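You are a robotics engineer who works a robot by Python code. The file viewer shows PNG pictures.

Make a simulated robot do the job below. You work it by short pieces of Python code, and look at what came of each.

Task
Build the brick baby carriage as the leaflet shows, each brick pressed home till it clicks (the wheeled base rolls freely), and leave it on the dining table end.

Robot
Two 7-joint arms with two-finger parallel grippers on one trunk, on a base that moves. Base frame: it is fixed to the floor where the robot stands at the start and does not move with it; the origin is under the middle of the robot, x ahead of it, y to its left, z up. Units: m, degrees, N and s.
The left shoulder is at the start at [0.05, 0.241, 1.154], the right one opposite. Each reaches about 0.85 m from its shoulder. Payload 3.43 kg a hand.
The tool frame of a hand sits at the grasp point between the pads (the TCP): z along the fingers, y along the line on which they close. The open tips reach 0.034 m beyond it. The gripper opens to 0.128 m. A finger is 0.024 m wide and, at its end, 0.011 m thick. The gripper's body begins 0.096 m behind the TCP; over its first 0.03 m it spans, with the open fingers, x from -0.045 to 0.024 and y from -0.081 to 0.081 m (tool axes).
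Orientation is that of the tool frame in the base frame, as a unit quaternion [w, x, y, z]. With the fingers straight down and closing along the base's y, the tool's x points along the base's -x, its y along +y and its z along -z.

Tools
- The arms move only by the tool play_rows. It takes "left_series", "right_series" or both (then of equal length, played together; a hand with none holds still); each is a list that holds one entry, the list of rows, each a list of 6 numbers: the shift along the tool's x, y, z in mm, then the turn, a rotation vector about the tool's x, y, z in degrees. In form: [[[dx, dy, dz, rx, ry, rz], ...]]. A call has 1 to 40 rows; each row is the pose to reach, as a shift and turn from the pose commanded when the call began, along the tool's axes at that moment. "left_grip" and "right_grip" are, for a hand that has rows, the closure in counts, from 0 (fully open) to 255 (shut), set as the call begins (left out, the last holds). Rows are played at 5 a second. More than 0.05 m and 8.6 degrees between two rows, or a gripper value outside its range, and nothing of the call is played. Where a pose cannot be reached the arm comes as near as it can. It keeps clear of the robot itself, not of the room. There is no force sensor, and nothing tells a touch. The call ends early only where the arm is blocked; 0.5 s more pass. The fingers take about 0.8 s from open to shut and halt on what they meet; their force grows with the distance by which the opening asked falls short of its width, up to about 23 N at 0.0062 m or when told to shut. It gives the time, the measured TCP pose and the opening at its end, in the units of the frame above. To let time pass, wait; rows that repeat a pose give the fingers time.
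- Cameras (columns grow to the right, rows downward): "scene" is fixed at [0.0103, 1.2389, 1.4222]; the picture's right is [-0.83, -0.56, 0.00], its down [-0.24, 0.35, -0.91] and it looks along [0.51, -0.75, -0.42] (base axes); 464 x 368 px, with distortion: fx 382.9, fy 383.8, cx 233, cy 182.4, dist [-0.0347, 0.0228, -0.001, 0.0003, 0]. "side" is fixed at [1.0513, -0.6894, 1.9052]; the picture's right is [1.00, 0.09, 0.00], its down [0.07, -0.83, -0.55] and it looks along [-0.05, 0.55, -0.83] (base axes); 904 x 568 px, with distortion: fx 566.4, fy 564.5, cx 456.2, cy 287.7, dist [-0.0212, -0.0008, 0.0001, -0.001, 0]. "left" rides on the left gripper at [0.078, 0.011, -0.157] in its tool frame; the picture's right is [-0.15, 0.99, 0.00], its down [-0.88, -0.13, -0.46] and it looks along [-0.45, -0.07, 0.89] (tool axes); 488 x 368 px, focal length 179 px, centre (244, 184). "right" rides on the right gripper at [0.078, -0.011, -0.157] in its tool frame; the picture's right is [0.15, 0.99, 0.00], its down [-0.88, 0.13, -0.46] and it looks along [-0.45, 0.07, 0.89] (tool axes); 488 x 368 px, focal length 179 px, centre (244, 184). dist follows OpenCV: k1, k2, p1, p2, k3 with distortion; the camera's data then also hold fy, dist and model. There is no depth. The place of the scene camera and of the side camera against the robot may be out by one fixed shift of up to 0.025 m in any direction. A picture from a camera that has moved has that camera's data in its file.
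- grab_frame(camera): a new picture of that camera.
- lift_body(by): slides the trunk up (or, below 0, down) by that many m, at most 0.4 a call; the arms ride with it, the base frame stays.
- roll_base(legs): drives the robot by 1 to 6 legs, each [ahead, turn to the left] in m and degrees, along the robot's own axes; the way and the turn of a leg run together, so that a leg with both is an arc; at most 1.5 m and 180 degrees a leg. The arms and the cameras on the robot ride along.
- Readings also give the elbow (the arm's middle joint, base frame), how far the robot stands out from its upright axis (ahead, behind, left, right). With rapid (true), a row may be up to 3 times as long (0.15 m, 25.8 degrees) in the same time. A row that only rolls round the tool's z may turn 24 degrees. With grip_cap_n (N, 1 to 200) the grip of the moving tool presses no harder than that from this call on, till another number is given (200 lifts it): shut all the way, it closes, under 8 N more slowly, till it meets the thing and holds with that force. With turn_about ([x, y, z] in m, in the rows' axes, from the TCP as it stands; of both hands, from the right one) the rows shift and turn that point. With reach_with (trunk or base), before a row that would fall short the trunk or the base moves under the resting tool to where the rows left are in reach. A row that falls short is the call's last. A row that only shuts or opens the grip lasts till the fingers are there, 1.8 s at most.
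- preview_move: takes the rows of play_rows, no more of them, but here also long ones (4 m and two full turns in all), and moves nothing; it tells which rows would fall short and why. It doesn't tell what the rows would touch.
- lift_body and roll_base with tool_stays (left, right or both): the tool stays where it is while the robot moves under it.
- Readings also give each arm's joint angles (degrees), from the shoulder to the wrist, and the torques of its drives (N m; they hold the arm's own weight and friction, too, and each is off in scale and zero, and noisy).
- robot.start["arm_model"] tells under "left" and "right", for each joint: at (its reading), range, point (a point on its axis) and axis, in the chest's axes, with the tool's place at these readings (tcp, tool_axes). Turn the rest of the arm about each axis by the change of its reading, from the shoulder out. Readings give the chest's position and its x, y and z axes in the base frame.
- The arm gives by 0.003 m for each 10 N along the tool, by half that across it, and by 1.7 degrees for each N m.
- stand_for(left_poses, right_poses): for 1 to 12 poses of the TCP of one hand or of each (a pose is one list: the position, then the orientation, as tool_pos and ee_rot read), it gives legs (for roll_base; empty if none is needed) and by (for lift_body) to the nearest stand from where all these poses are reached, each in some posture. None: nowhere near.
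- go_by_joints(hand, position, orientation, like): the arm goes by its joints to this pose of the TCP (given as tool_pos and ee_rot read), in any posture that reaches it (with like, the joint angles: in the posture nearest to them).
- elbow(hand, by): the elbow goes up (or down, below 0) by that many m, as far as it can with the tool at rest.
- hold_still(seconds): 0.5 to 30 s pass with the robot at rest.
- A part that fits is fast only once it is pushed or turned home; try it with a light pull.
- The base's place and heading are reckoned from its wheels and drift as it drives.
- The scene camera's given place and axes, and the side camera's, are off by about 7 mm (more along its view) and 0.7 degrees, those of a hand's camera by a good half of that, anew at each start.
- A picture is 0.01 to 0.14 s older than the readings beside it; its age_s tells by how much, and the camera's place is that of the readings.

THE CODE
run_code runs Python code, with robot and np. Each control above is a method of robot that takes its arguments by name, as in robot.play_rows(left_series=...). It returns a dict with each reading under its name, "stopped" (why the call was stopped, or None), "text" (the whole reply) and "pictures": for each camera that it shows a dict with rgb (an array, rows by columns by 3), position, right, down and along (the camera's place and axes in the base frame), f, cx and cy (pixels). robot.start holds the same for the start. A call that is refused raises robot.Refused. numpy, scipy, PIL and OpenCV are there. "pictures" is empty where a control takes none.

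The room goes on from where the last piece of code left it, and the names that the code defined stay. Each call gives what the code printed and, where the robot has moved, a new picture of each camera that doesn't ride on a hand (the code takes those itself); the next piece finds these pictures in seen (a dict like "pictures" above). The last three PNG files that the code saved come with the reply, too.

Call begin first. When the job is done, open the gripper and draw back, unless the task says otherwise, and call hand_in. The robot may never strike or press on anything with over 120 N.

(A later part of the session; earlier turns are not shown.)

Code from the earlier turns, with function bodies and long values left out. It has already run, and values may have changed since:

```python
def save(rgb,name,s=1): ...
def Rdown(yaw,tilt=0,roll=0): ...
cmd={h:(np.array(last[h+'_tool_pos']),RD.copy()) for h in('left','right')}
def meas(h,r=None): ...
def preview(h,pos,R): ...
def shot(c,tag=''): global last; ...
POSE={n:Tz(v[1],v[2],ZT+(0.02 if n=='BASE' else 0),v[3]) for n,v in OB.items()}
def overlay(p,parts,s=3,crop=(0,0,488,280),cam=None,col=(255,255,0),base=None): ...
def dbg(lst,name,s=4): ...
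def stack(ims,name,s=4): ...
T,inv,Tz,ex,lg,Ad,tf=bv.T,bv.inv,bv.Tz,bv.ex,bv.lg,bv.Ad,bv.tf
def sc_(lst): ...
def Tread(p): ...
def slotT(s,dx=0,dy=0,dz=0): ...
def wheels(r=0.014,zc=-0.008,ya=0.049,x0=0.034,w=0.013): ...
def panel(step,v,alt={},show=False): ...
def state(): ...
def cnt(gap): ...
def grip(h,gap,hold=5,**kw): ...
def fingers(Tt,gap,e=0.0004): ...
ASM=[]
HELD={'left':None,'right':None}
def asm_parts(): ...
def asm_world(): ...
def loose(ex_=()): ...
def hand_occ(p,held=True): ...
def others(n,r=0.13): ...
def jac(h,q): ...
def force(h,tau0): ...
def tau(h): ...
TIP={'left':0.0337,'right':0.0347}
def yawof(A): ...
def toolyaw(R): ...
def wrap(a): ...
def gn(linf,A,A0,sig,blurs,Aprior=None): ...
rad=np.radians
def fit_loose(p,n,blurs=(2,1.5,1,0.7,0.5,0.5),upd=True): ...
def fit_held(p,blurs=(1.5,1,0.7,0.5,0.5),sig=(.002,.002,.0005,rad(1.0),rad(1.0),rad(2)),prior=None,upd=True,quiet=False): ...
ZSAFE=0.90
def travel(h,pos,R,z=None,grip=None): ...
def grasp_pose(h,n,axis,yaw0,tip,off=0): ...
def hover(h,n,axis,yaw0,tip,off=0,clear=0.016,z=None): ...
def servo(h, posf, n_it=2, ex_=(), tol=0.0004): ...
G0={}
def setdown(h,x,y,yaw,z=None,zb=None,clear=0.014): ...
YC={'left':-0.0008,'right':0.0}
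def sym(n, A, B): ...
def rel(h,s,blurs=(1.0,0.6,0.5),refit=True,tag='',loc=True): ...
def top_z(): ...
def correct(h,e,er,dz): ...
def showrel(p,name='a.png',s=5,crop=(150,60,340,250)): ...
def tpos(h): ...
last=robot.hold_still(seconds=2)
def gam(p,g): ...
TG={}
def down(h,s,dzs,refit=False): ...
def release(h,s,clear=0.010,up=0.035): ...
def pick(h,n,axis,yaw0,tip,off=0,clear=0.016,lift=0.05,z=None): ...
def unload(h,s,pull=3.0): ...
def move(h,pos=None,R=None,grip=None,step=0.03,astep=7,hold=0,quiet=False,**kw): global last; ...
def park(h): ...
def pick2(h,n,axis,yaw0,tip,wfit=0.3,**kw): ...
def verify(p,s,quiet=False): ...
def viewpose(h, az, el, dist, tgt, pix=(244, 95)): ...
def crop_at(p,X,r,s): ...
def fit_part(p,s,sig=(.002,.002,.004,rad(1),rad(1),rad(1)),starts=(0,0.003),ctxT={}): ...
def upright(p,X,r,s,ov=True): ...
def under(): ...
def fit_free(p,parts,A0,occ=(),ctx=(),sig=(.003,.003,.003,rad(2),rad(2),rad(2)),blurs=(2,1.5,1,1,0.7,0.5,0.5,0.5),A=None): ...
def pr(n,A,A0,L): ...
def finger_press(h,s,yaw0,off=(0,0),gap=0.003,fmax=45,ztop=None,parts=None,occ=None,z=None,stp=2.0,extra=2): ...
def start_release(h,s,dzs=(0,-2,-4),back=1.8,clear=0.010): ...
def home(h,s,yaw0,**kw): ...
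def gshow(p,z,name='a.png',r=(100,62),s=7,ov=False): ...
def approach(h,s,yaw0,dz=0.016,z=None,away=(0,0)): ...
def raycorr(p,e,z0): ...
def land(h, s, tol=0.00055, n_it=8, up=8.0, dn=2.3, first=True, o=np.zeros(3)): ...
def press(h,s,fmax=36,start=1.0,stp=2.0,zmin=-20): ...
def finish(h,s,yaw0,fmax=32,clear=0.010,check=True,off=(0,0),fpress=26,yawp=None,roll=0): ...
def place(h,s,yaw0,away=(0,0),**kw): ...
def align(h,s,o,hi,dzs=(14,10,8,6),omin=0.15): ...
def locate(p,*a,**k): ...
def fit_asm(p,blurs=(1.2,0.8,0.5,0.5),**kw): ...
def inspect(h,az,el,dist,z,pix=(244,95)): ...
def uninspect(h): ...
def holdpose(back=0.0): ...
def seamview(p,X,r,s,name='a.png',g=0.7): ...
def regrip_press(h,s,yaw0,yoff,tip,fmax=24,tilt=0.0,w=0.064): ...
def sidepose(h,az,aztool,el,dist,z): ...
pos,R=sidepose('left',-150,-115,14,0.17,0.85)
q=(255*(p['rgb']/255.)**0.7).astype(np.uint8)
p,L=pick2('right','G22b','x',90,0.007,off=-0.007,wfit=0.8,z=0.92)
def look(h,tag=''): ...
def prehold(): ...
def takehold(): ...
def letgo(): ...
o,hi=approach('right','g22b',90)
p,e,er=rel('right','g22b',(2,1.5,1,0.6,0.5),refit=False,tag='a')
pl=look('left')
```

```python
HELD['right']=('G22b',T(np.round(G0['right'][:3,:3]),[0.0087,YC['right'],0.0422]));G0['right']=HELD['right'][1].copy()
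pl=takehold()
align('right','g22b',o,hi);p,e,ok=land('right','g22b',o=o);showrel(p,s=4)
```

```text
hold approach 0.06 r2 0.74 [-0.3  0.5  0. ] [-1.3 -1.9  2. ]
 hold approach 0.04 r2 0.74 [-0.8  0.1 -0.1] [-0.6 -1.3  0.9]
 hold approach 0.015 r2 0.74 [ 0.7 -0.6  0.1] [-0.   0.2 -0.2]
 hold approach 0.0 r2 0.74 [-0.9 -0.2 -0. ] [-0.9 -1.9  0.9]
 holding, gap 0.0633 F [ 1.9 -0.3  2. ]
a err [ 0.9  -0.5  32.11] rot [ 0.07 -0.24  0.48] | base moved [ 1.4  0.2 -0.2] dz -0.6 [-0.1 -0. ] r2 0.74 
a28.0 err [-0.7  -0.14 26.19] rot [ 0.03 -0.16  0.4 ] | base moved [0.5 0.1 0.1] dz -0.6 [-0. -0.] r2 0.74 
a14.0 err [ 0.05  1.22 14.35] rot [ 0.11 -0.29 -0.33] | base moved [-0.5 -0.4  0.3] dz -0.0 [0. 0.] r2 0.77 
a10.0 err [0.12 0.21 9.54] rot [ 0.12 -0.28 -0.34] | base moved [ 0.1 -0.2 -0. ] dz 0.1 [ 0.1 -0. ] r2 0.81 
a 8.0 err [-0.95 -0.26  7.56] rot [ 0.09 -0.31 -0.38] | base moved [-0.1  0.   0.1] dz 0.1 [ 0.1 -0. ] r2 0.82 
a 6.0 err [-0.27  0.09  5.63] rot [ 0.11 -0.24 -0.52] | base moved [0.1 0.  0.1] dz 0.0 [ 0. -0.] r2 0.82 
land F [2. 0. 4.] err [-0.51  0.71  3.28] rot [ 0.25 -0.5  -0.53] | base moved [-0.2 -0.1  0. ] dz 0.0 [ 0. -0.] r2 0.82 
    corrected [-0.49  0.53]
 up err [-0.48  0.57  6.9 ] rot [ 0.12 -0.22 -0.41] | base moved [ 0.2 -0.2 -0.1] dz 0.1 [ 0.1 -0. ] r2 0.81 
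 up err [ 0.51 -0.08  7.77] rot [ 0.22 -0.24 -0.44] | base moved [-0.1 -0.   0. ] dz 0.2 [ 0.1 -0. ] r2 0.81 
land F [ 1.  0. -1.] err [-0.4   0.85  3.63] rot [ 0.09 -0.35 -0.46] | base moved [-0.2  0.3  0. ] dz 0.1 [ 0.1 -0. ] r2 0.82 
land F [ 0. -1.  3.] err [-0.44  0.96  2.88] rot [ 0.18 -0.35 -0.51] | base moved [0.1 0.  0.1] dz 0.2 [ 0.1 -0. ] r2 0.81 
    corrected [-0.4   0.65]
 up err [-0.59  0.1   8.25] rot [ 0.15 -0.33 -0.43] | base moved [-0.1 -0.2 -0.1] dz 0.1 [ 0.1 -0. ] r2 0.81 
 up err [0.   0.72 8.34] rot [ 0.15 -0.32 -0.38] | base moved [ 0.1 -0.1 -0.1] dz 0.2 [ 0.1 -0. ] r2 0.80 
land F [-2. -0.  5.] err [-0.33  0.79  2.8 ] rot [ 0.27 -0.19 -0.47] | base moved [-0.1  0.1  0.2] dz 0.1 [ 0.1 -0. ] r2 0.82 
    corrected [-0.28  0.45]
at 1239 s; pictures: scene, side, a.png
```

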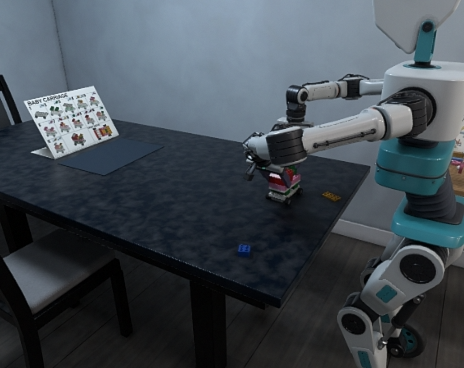

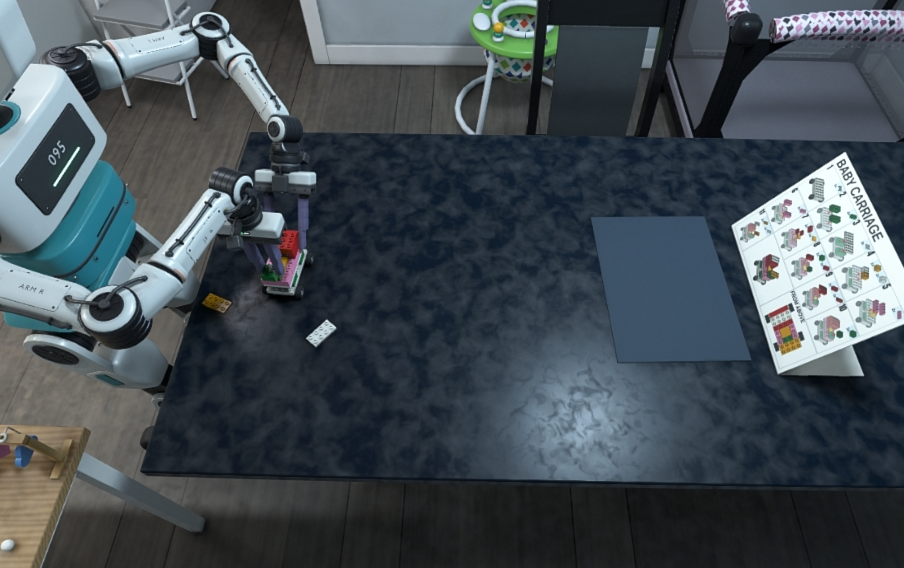

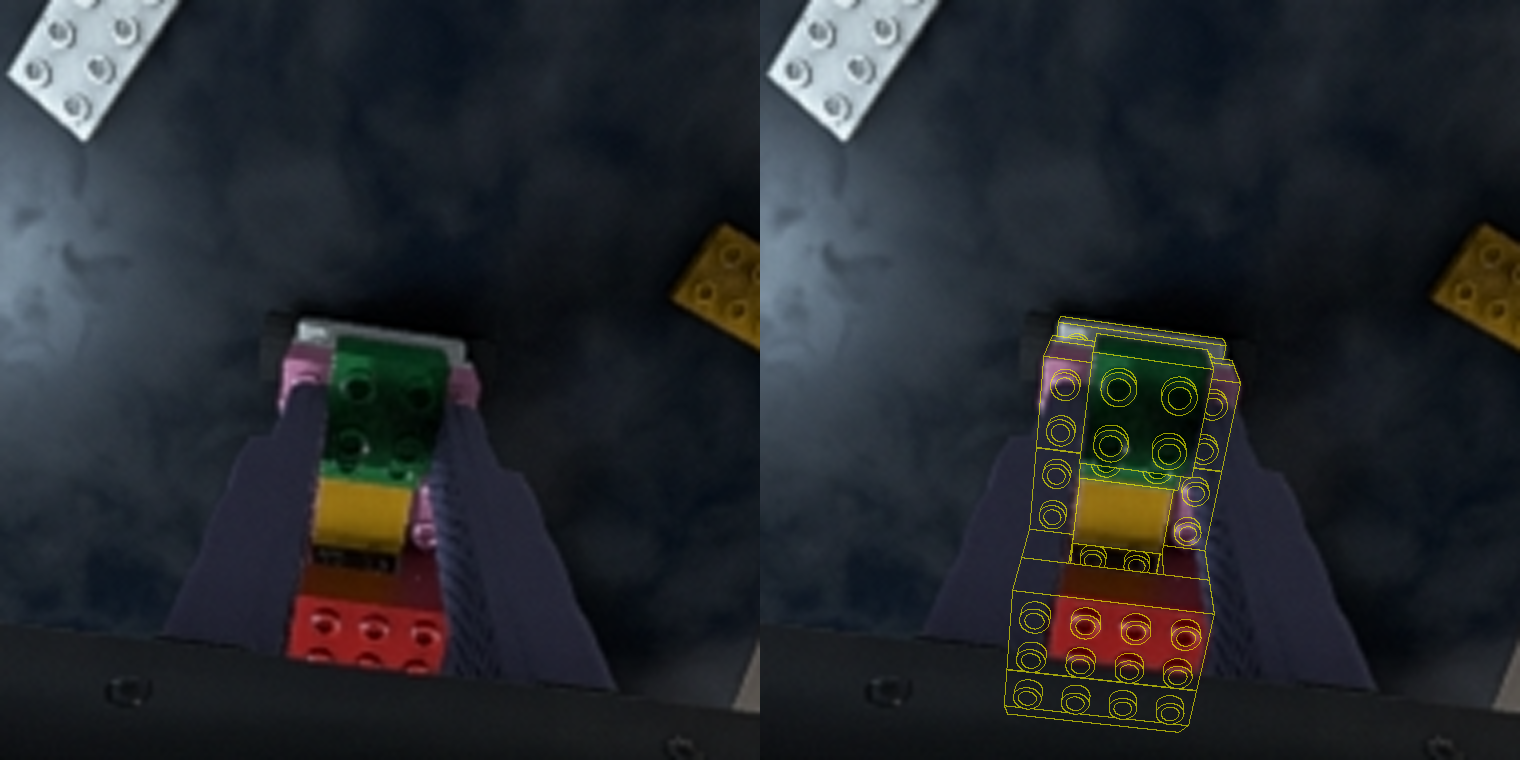

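```python
p,e,ok=press('right','g22b',fmax=18,start=1.0,stp=1.5)
print(ok,e*1000)
showrel(p,'a.png',s=4)
```

```text
d  1.0 F [-1.  0.  6.] err [-0.3   0.78  2.12] rot [ 0.34 -0.22 -0.45] | base moved [ 0.1 -0.2 -0. ] dz 0.1 [ 0.1 -0. ] r2 0.82 
d -0.5 F [-2.  1.  6.] err [-0.2   0.74  1.3 ] rot [ 0.39 -0.1  -0.33] | base moved [ 0.2 -0.2 -0.1] dz 0.0 [ 0. -0.] r2 0.84 
d -2.0 F [-2. -2.  9.] err [-0.29  0.9  -0.16] rot [ 0.34 -0.09 -0.42] | base moved [-0.2  0.2  0.1] dz 0.2 [0.1 0. ] r2 0.81 
d -3.5 F [-2. -1. 12.] err [-0.39  0.88 -0.16] rot [ 0.31 -0.13 -0.45] | base moved [0.1 0.1 0. ] dz 0.1 [0.1 0. ] r2 0.81 
d -5.0 F [-2. -2. 14.] err [-0.39  0.84 -0.12] rot [ 0.29 -0.15 -0.48] | base moved [-0.1  0.1  0. ] dz 0.1 [0.1 0. ] r2 0.81 
d -6.5 F [-2. -3. 19.] err [-0.26  0.89 -0.21] rot [ 0.28 -0.17 -0.37] | base moved [ 0.   0.2 -0.1] dz 0.2 [0.1 0. ] r2 0.81 
False [-0.25568091  0.88952011 -0.21302725]
at 1244 s; pictures: scene, side, a.png
```

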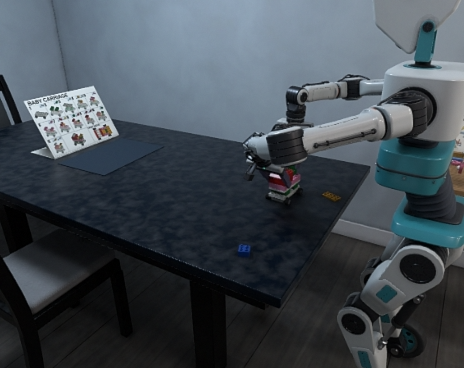

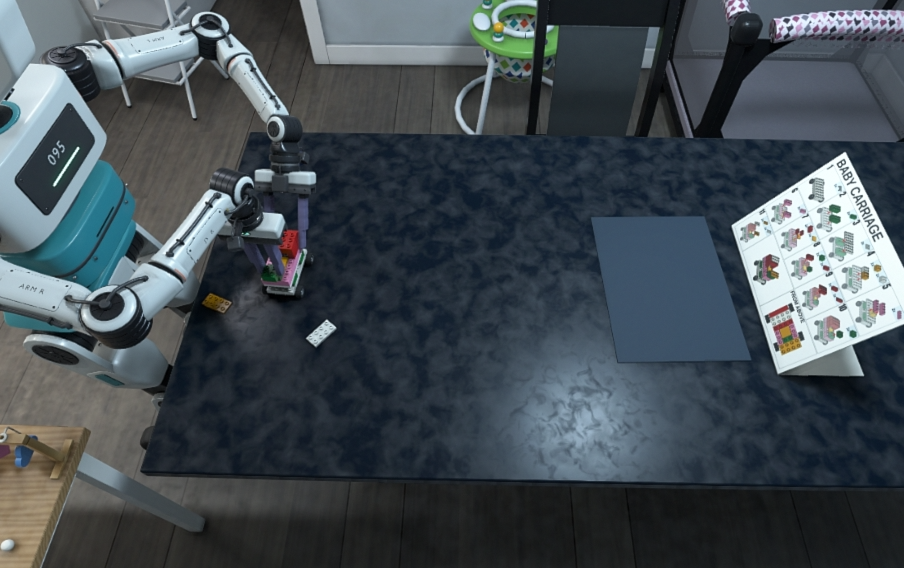

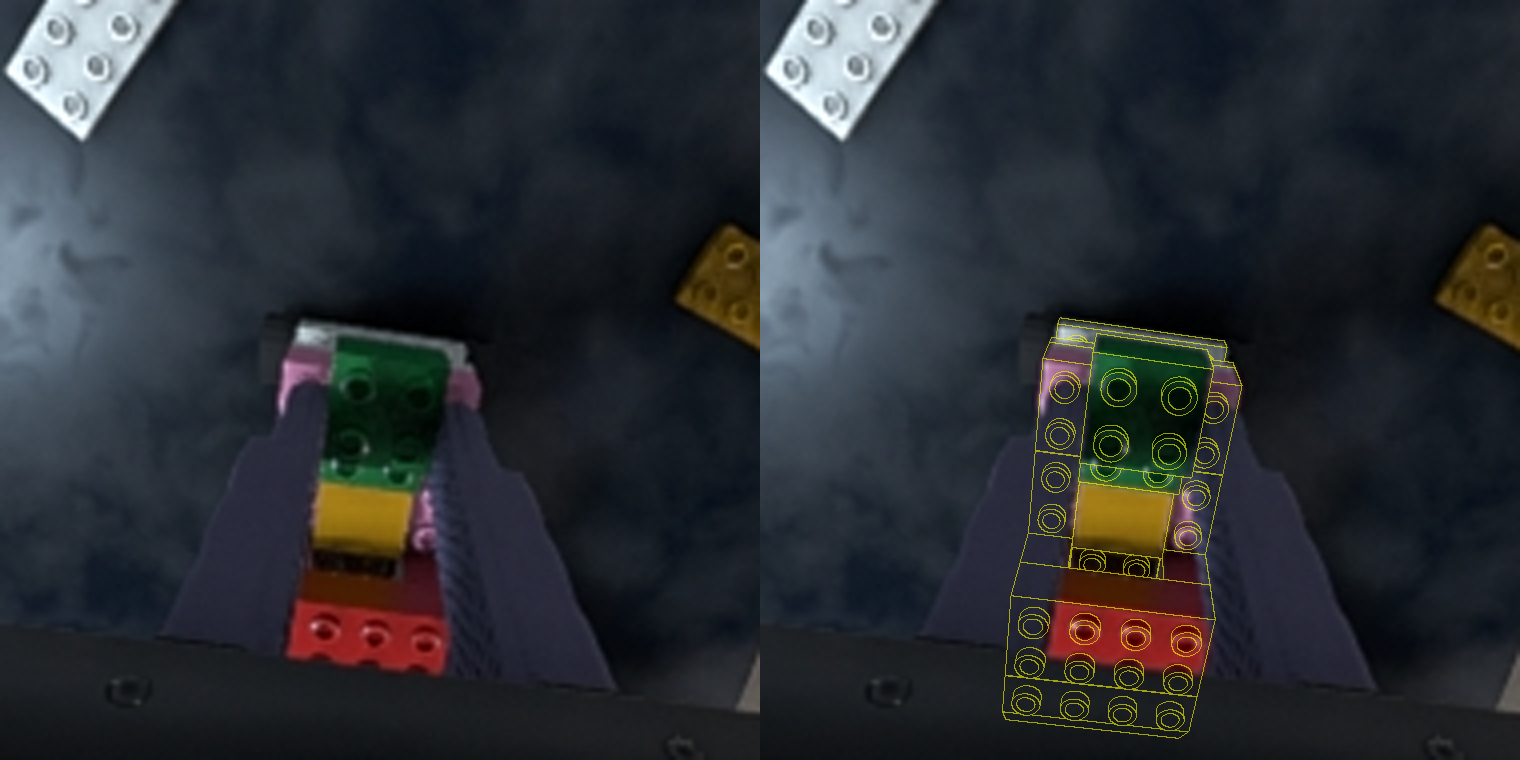

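```python
h='right';s='g22b'
move(h,TG[h]+[0,0,e[2]-0.001],quiet=True,step=0.003,hold=1)
p=release(h,s,0.010,up=0.03);showrel(p,'a.png',s=4)
print(ASM,HELD,POSE['BASE'][:3,3])
```

```text
released; base moved [ 0.4  0.2 -0.3] r2 0.77 at [0.5718 0.0491] yaw 178.8
['g1', 'g2', 'wp2', 'wp1', 'w22', 'y22', 'p14a', 'p14b', 'p24b', 'p24a', 'r12b', 'r12a', 'tile', 'g22a', 'r24a', 'r24b', 'sl', 'g22b'] {'left': None, 'right': None} [0.57184585 0.04909246 0.7822    ]
at 1248 s; pictures: scene, side, a.png
```

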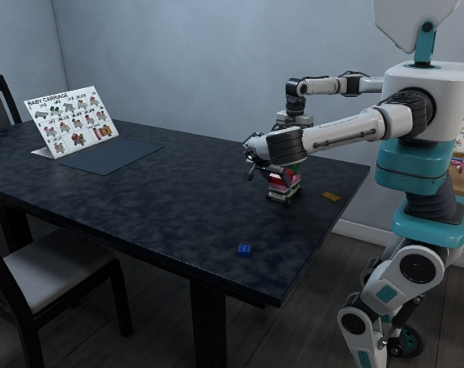

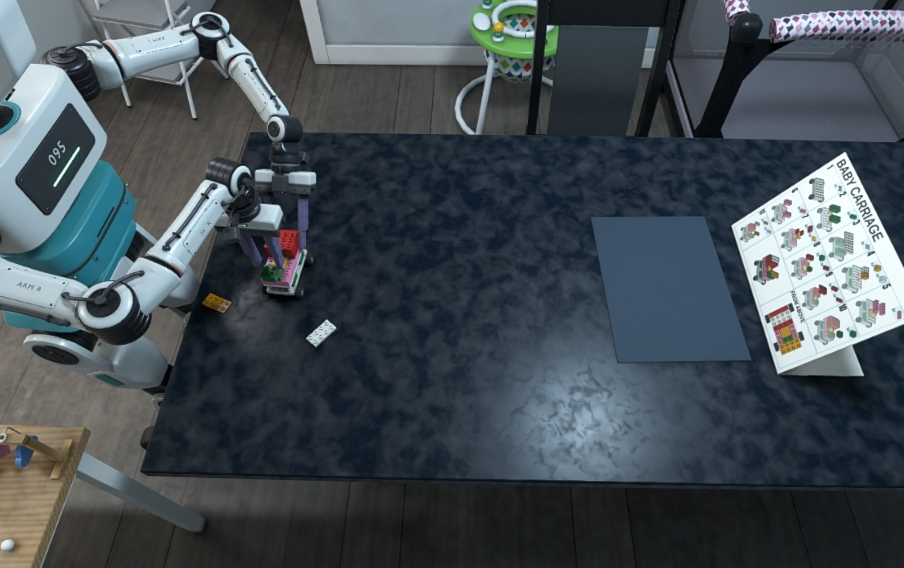

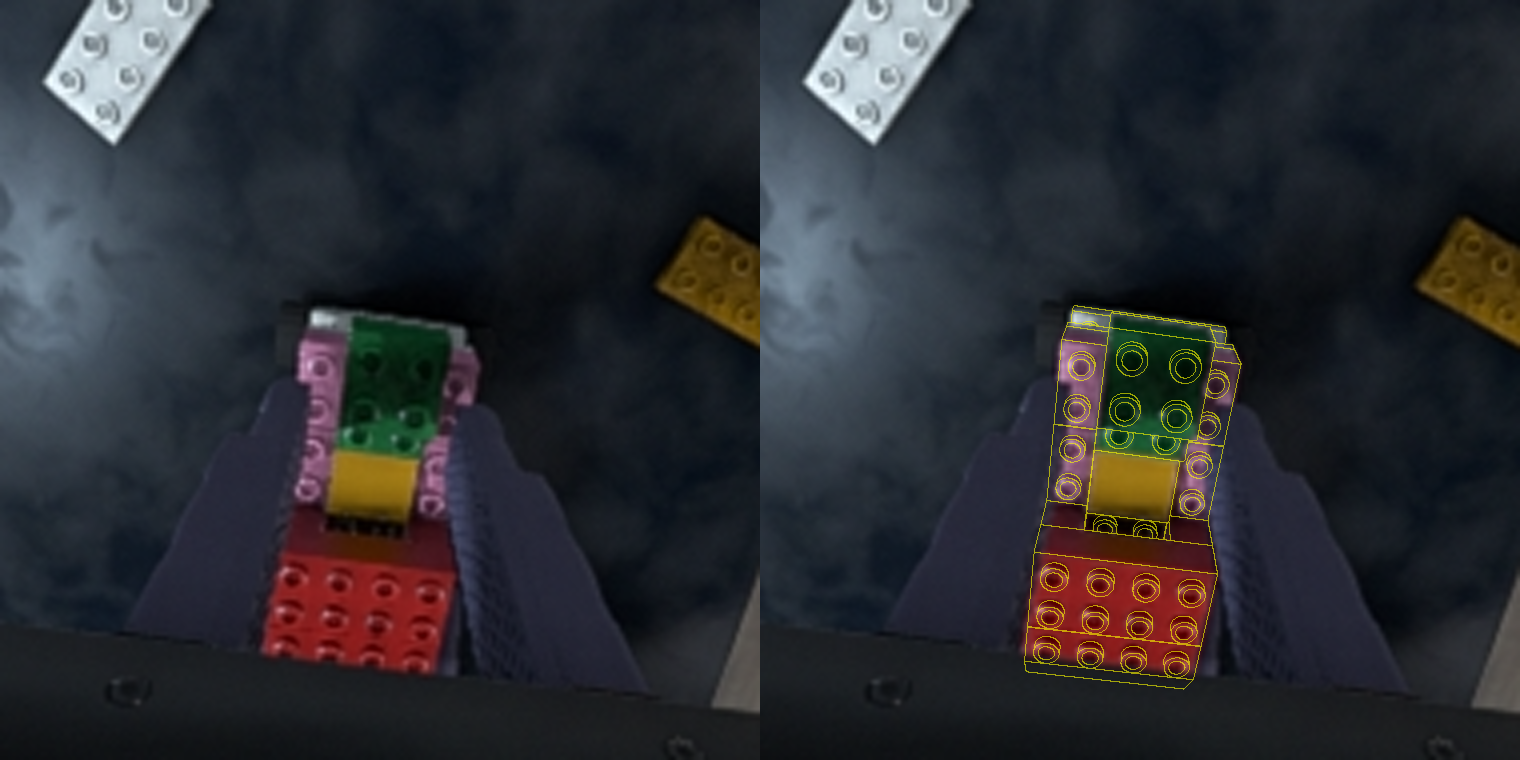

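```python
print(cmd, top_z(), ZSAFE, TIP, YC)
```

```text
{'left': (array([0.57149089, 0.10829443, 0.85550578]), array([[ 0.01525885,  0.99978918, -0.01373913],
       [ 0.74298816, -0.0205328 , -0.66898954],
       [-0.66913061,  0.        , -0.74314483]])), 'right': (array([ 0.57065183, -0.00655064,  0.92602477]), array([[-0.02833028, -0.99959862,  0.        ],
       [-0.99959862,  0.02833028,  0.        ],
       [ 0.        ,  0.        , -1.        ]]))} 0.8788 0.9 {'left': 0.0337, 'right': 0.0347} {'left': -0.0008, 'right': 0.00095}
at 1248 s; pictures: none, as the robot has not moved
```

```python
move('right',cmd['right'][0]+[0,0,0.02],quiet=True,step=0.008)
letgo()
park('right')
park('left')
p=inspect('left',-10,16,0.19,0.872)
La=fit_asm(p,(2,1.2,0.8,0.5));print(La['moved'],La['r2'],La['dz'])
gshow(p,0.85,'a.png',r=(100,70),s=7)
seamview(p,tf(POSE['BASE'],[0.016,0.056,0.075]),(40,32),16,'b.png')
```

```text
[ 0.0373418  -0.79901713 -0.08253195] 0.6572212886796274 -0.00033087739499948476
at 1266 s; pictures: scene, side, a.png, b.png
```

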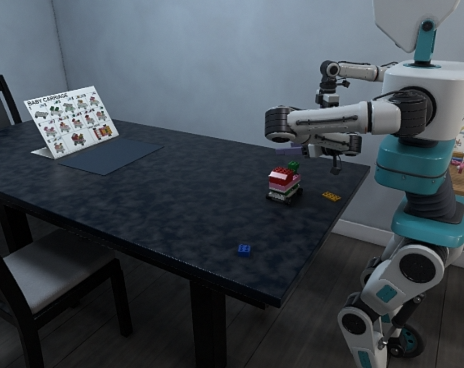

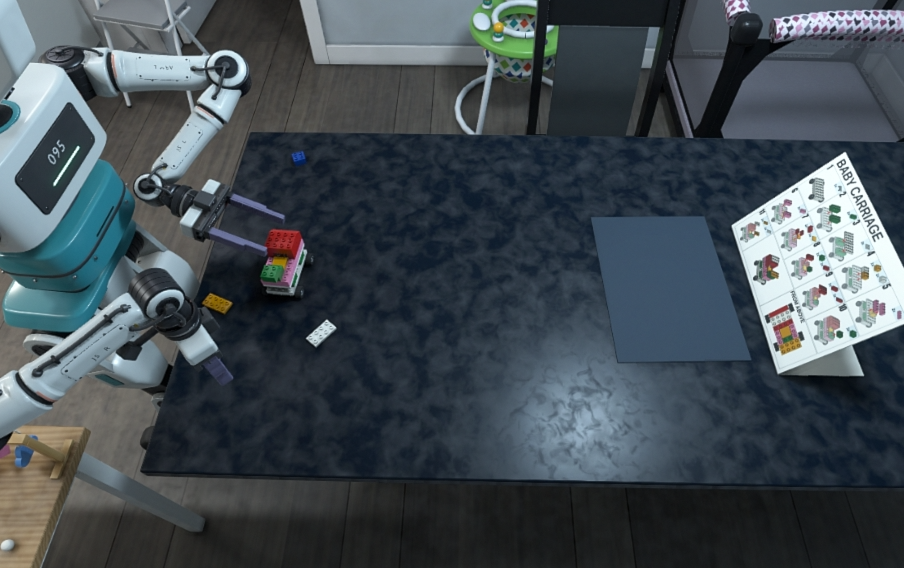

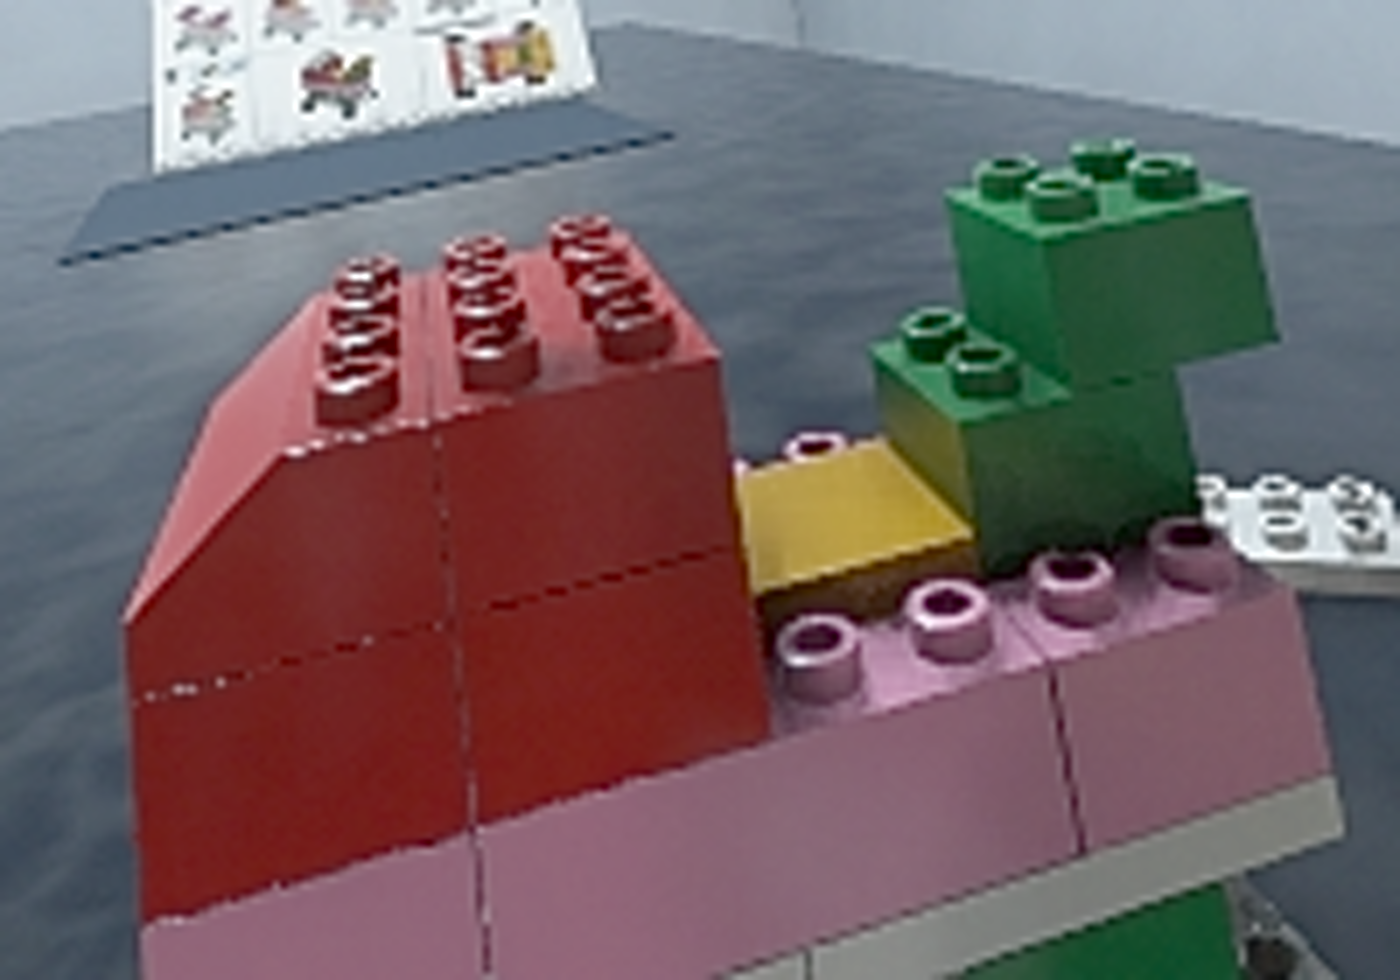

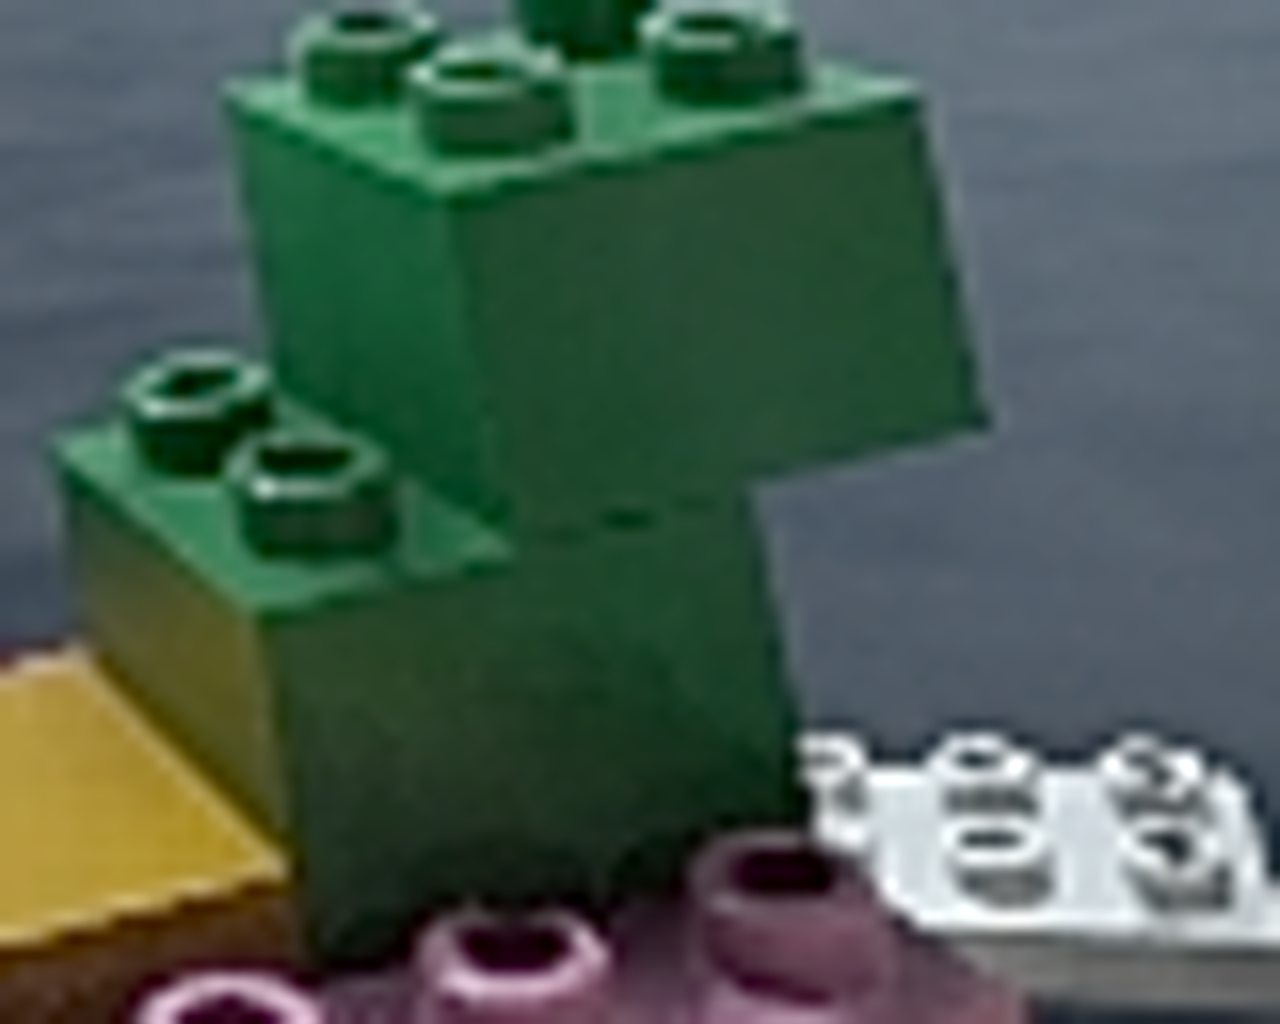

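```python
uninspect('left')
for tip in (0.001,0.03,0.07):
    pos,R=grasp_pose('right','OP24','y',70,tip,0.0);print(pos,toolyaw(R));print(preview('right',pos,R))
```

```text
[ 0.41975359 -0.04131822  0.79591334] 70.36665913915745
every row is in reach
[ 0.41975359 -0.04131822  0.82491334] 70.36665913915745
every row is in reach
[ 0.41975359 -0.04131822  0.86491334] 70.36665913915745
every row is in reach
at 1272 s; pictures: scene, side
```

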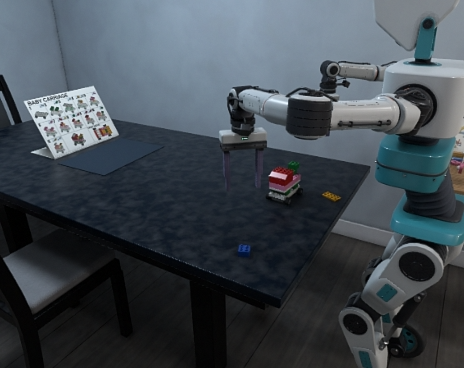

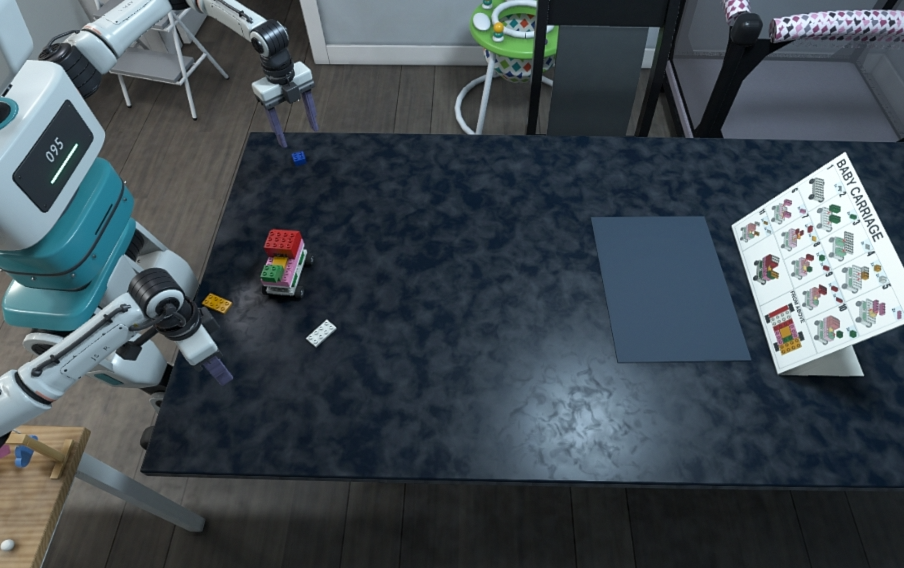

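```python
h='right'
print(preview(h,[0.47,-0.17,0.87],Rdown(62)))
move(h,[0.47,-0.17,0.87],Rdown(62),quiet=True)
p,L=pick2(h,'OP24','y',70,0.001,off=-0.003,wfit=0.75,z=0.86,lift=0.05)
print(L['r2'],HELD)
showrel(p,'a.png',s=4)
```

```text
every row is in reach
 fit OP24 shift [-1.4 -0.6] dyaw -0.2 r2 0.87 n 1368
 finger clearance 51.0 mm to BASE
 fit OP24 shift [-1.1 -0.3] dyaw -0.2 r2 0.84 n 1503
 at grasp, off by [ 1.  -0.5 -0. ]
 gap 63.4 expected in tool [ 3.1  1.  35.6]
 held OP24 in tool [ 2.7  0.9 36.5] change [ 0.41 -0.04 -0.85] [ 0.01  0.09 -0.47] r2 0.81 n 1559 sd [0.1  0.08 0.23] [0.26 0.25 0.13]
 use [ 2.78  0.94 36.27]
0.8057891784445423 {'left': None, 'right': ('OP24', array([[-1.00000000e+00, -0.00000000e+00, -0.00000000e+00,
         2.78467277e-03],
       [-0.00000000e+00,  1.00000000e+00, -0.00000000e+00,
         9.43517824e-04],
       [ 0.00000000e+00, -0.00000000e+00, -1.00000000e+00,
         3.62698072e-02],
       [ 0.00000000e+00,  0.00000000e+00,  0.00000000e+00,
         1.00000000e+00]]))}
at 1284 s; pictures: scene, side, a.png
```

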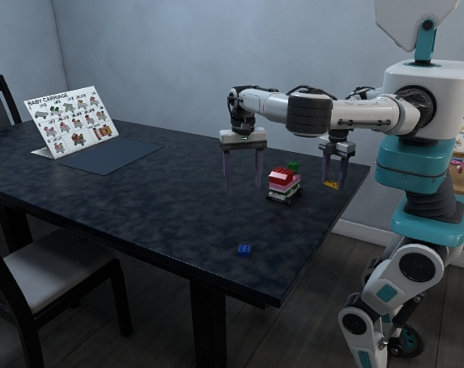

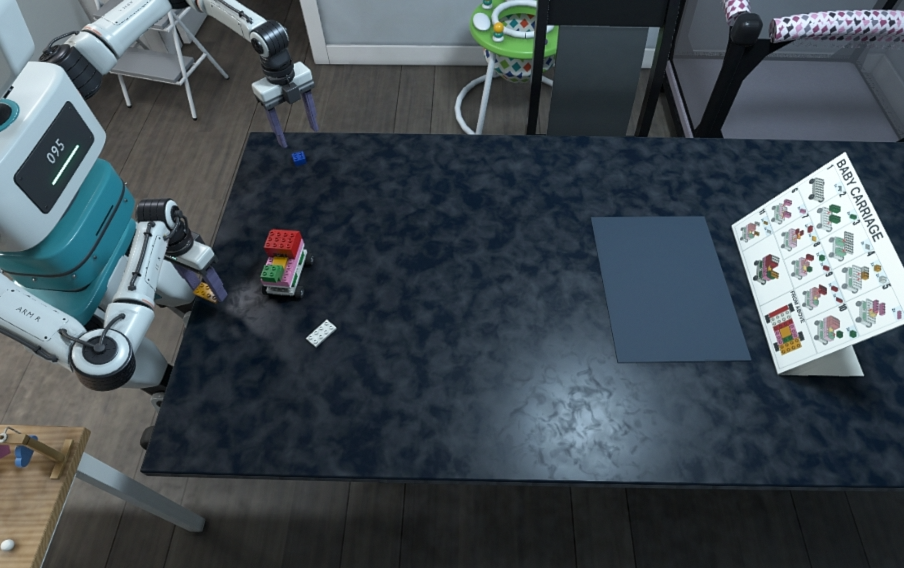

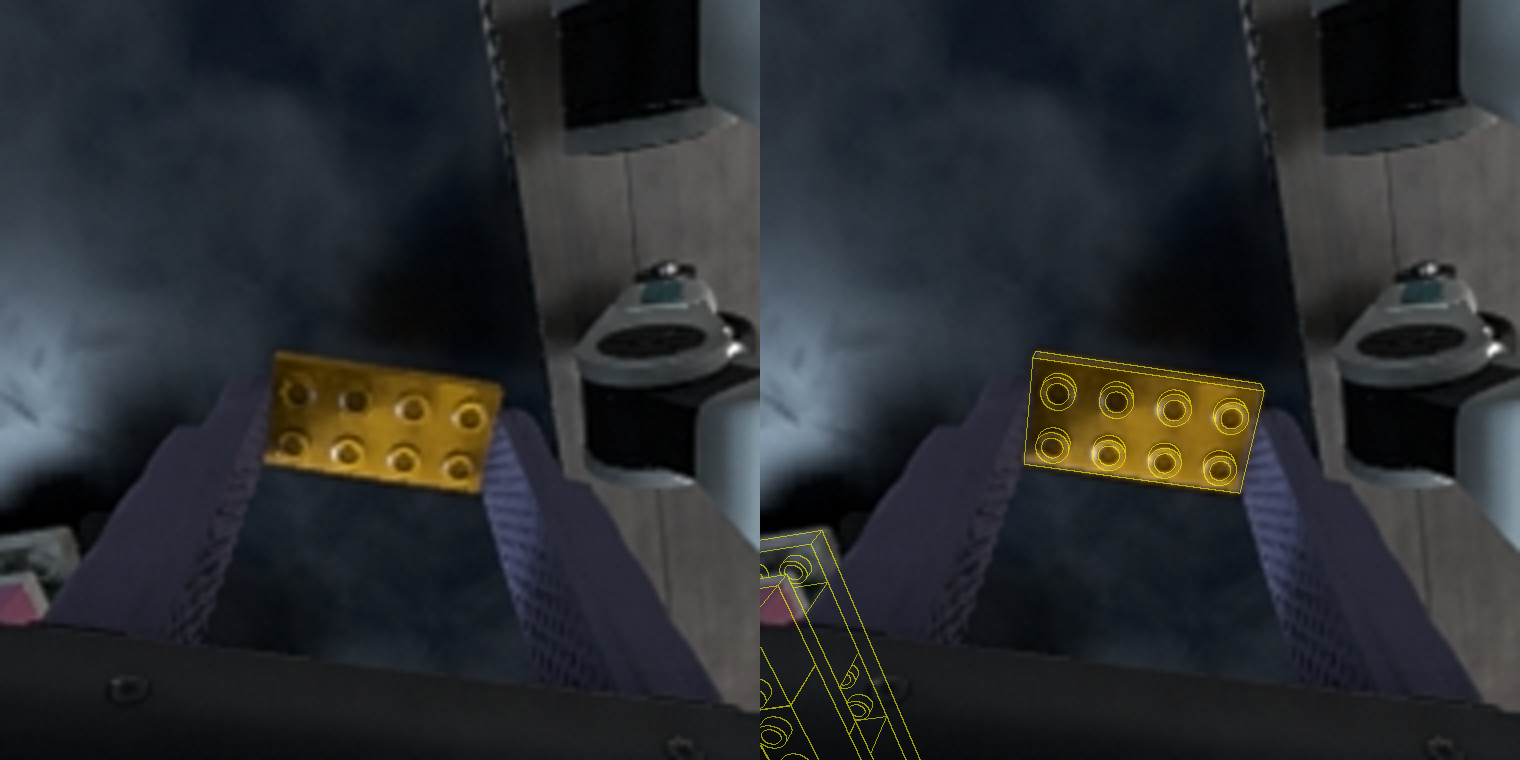

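```python
h='right';s='op24'
print(preview(h,[0.47,-0.12,0.88],Rdown(72)))
move(h,[0.47,-0.12,0.88],Rdown(72),quiet=True)
print(preview(h,[0.54,-0.13,0.955],Rdown(80)))
move(h,[0.54,-0.13,0.955],Rdown(80),quiet=True)
prehold()
o,hi=approach(h,s,90,z=0.955)
takehold()
p,e,er=align(h,s,o,hi)
showrel(p,'a.png',s=4)
```

```text
every row is in reach
every row is in reach
every row is in reach
 hold approach 0.06 r2 0.71 [-1.   0.9  0.3] [ 0.3 -2.7  0.5]
 hold approach 0.04 r2 0.72 [-1.  -0.1  0.1] [ 0.9 -2.   1.3]
 hold approach 0.015 r2 0.74 [ 0.8 -0.9  0.1] [-0.7  0.3  0.9]
 hold approach 0.0 r2 0.76 [ 0.3 -0.5  0. ] [-0.8  0.5  0.7]
 holding, gap 0.0636 F [-0.4  0.2  3.9]
a err [ 2.1   2.66 27.74] rot [ 0.1  -0.25  0.49] | base moved [ 1.4 -1.6 -0.9] dz 0.5 [0. 0.] r2 0.76 
a27.0 err [ 0.11 -0.04 26.8 ] rot [ 0.1  -0.27  0.65] | base moved [-0.4 -0.1 -0.1] dz 0.6 [0. 0.] r2 0.75 
a14.0 err [ 0.34 -0.24 13.7 ] rot [ 0.26 -0.36 -0.17] | base moved [-0.1 -0.6  0.3] dz 1.2 [ 0.1 -0. ] r2 0.71 
a10.0 err [-1.18  0.7  10.94] rot [ 0.13 -0.31 -0.04] | base moved [-0.3 -0.6 -0.1] dz 0.8 [ 0. -0.] r2 0.61 
a 8.0 err [-0.79  1.23  7.6 ] rot [ 0.17 -0.36 -0.22] | base moved [ 0.4 -0.3  0.2] dz 1.2 [ 0.1 -0. ] r2 0.65 
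a 6.0 err [-0.53  0.3   6.58] rot [ 0.11 -0.4  -0.05] | base moved [-0.4 -0.1 -0.2] dz 0.8 [ 0. -0.] r2 0.65
at 1308 s; pictures: scene, side, a.png
```

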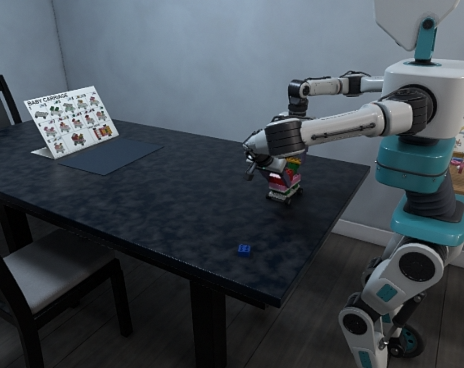

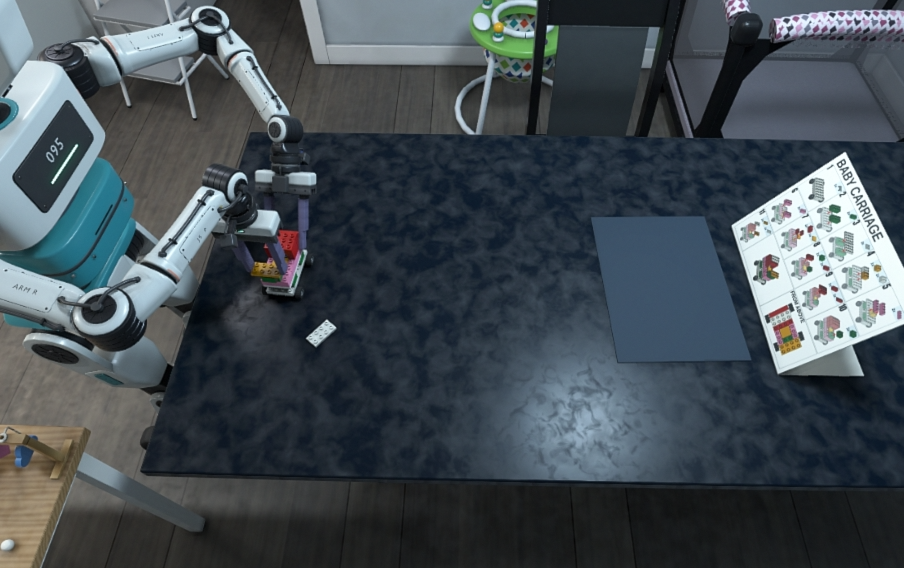

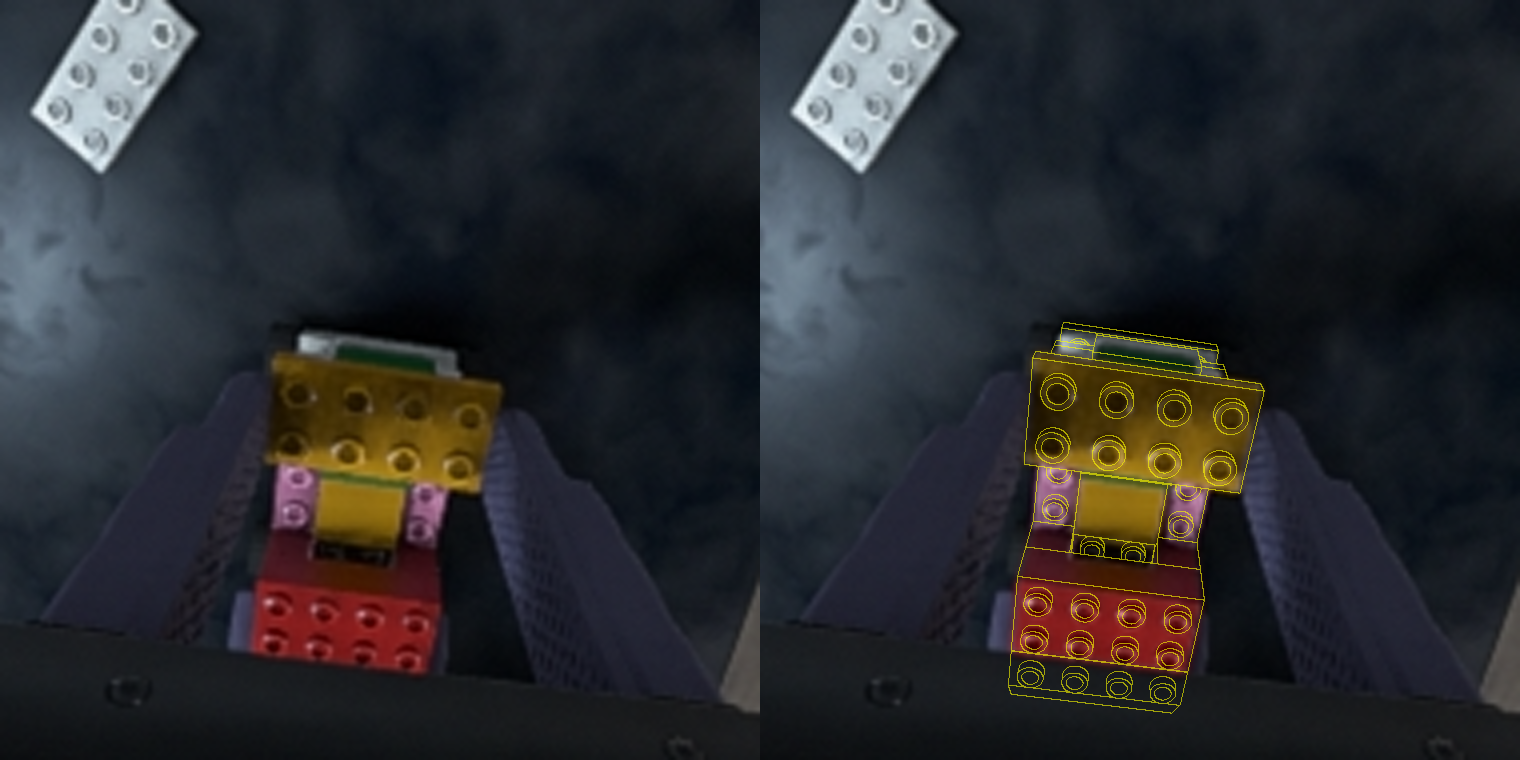

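```python
print(TG['right']-cmd['right'][0])
p,e,ok=land('right','op24',o=o,n_it=1)
print(ok)
showrel(p,'a.png',s=4)
```

```text
[ 1.51374967e-04 -8.52970359e-05 -6.16684523e-03]
land F [-0.  0.  3.] err [ 0.47 -0.67  2.8 ] rot [ 0.38 -0.3  -0.27] | base moved [0.  0.7 0.2] dz 1.2 [0.3 0. ] r2 0.74 
    corrected [ 0.52 -1.06]
False
at 1309 s; pictures: scene, side, a.png
```

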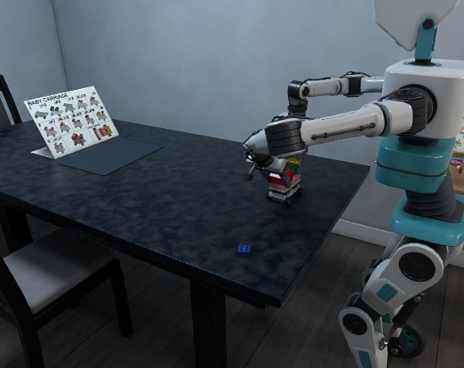

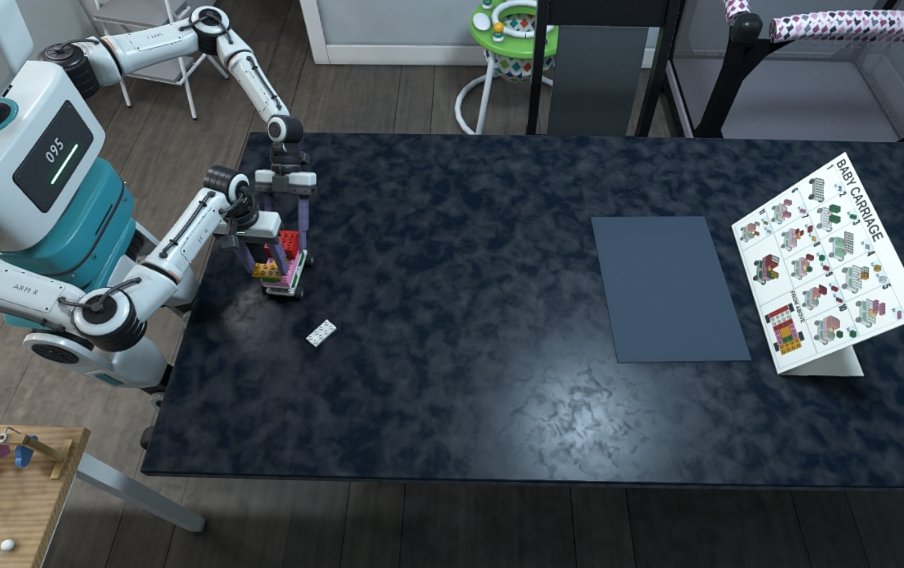

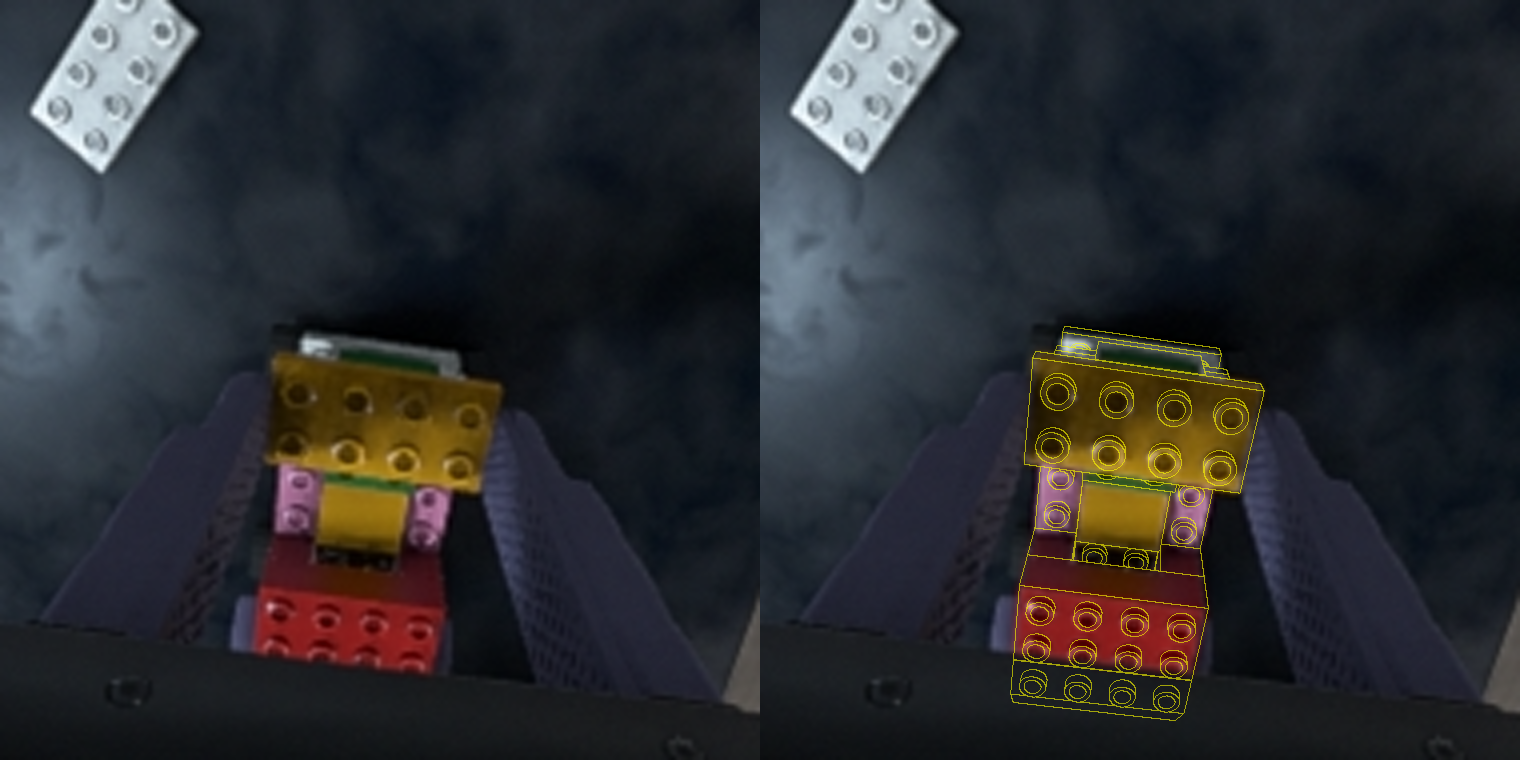

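```python
pl=look('left');locate(pl)
X=tf(POSE['BASE'],[0,0.064,0.095])
a,b=crop_at(pl,X,(45,35),14)
save(np.ascontiguousarray(a),'b.png')
for i in range(3):
    p,e,er=rel('right','op24',refit=False,tag='again')
```

```text
again err [ 0.46 -0.83  2.81] rot [ 0.4  -0.3  -0.28] | base moved [-0.   0.1  0. ] dz 1.2 [0.3 0. ] r2 0.75 
again err [ 0.47 -0.85  2.72] rot [ 0.41 -0.3  -0.28] | base moved [ 0.  0. -0.] dz 1.3 [0.3 0. ] r2 0.75 
again err [ 0.48 -0.87  2.79] rot [ 0.41 -0.3  -0.27] | base moved [-0.1  0.  -0. ] dz 1.3 [0.3 0. ] r2 0.75
at 1309 s; pictures: b.png
```

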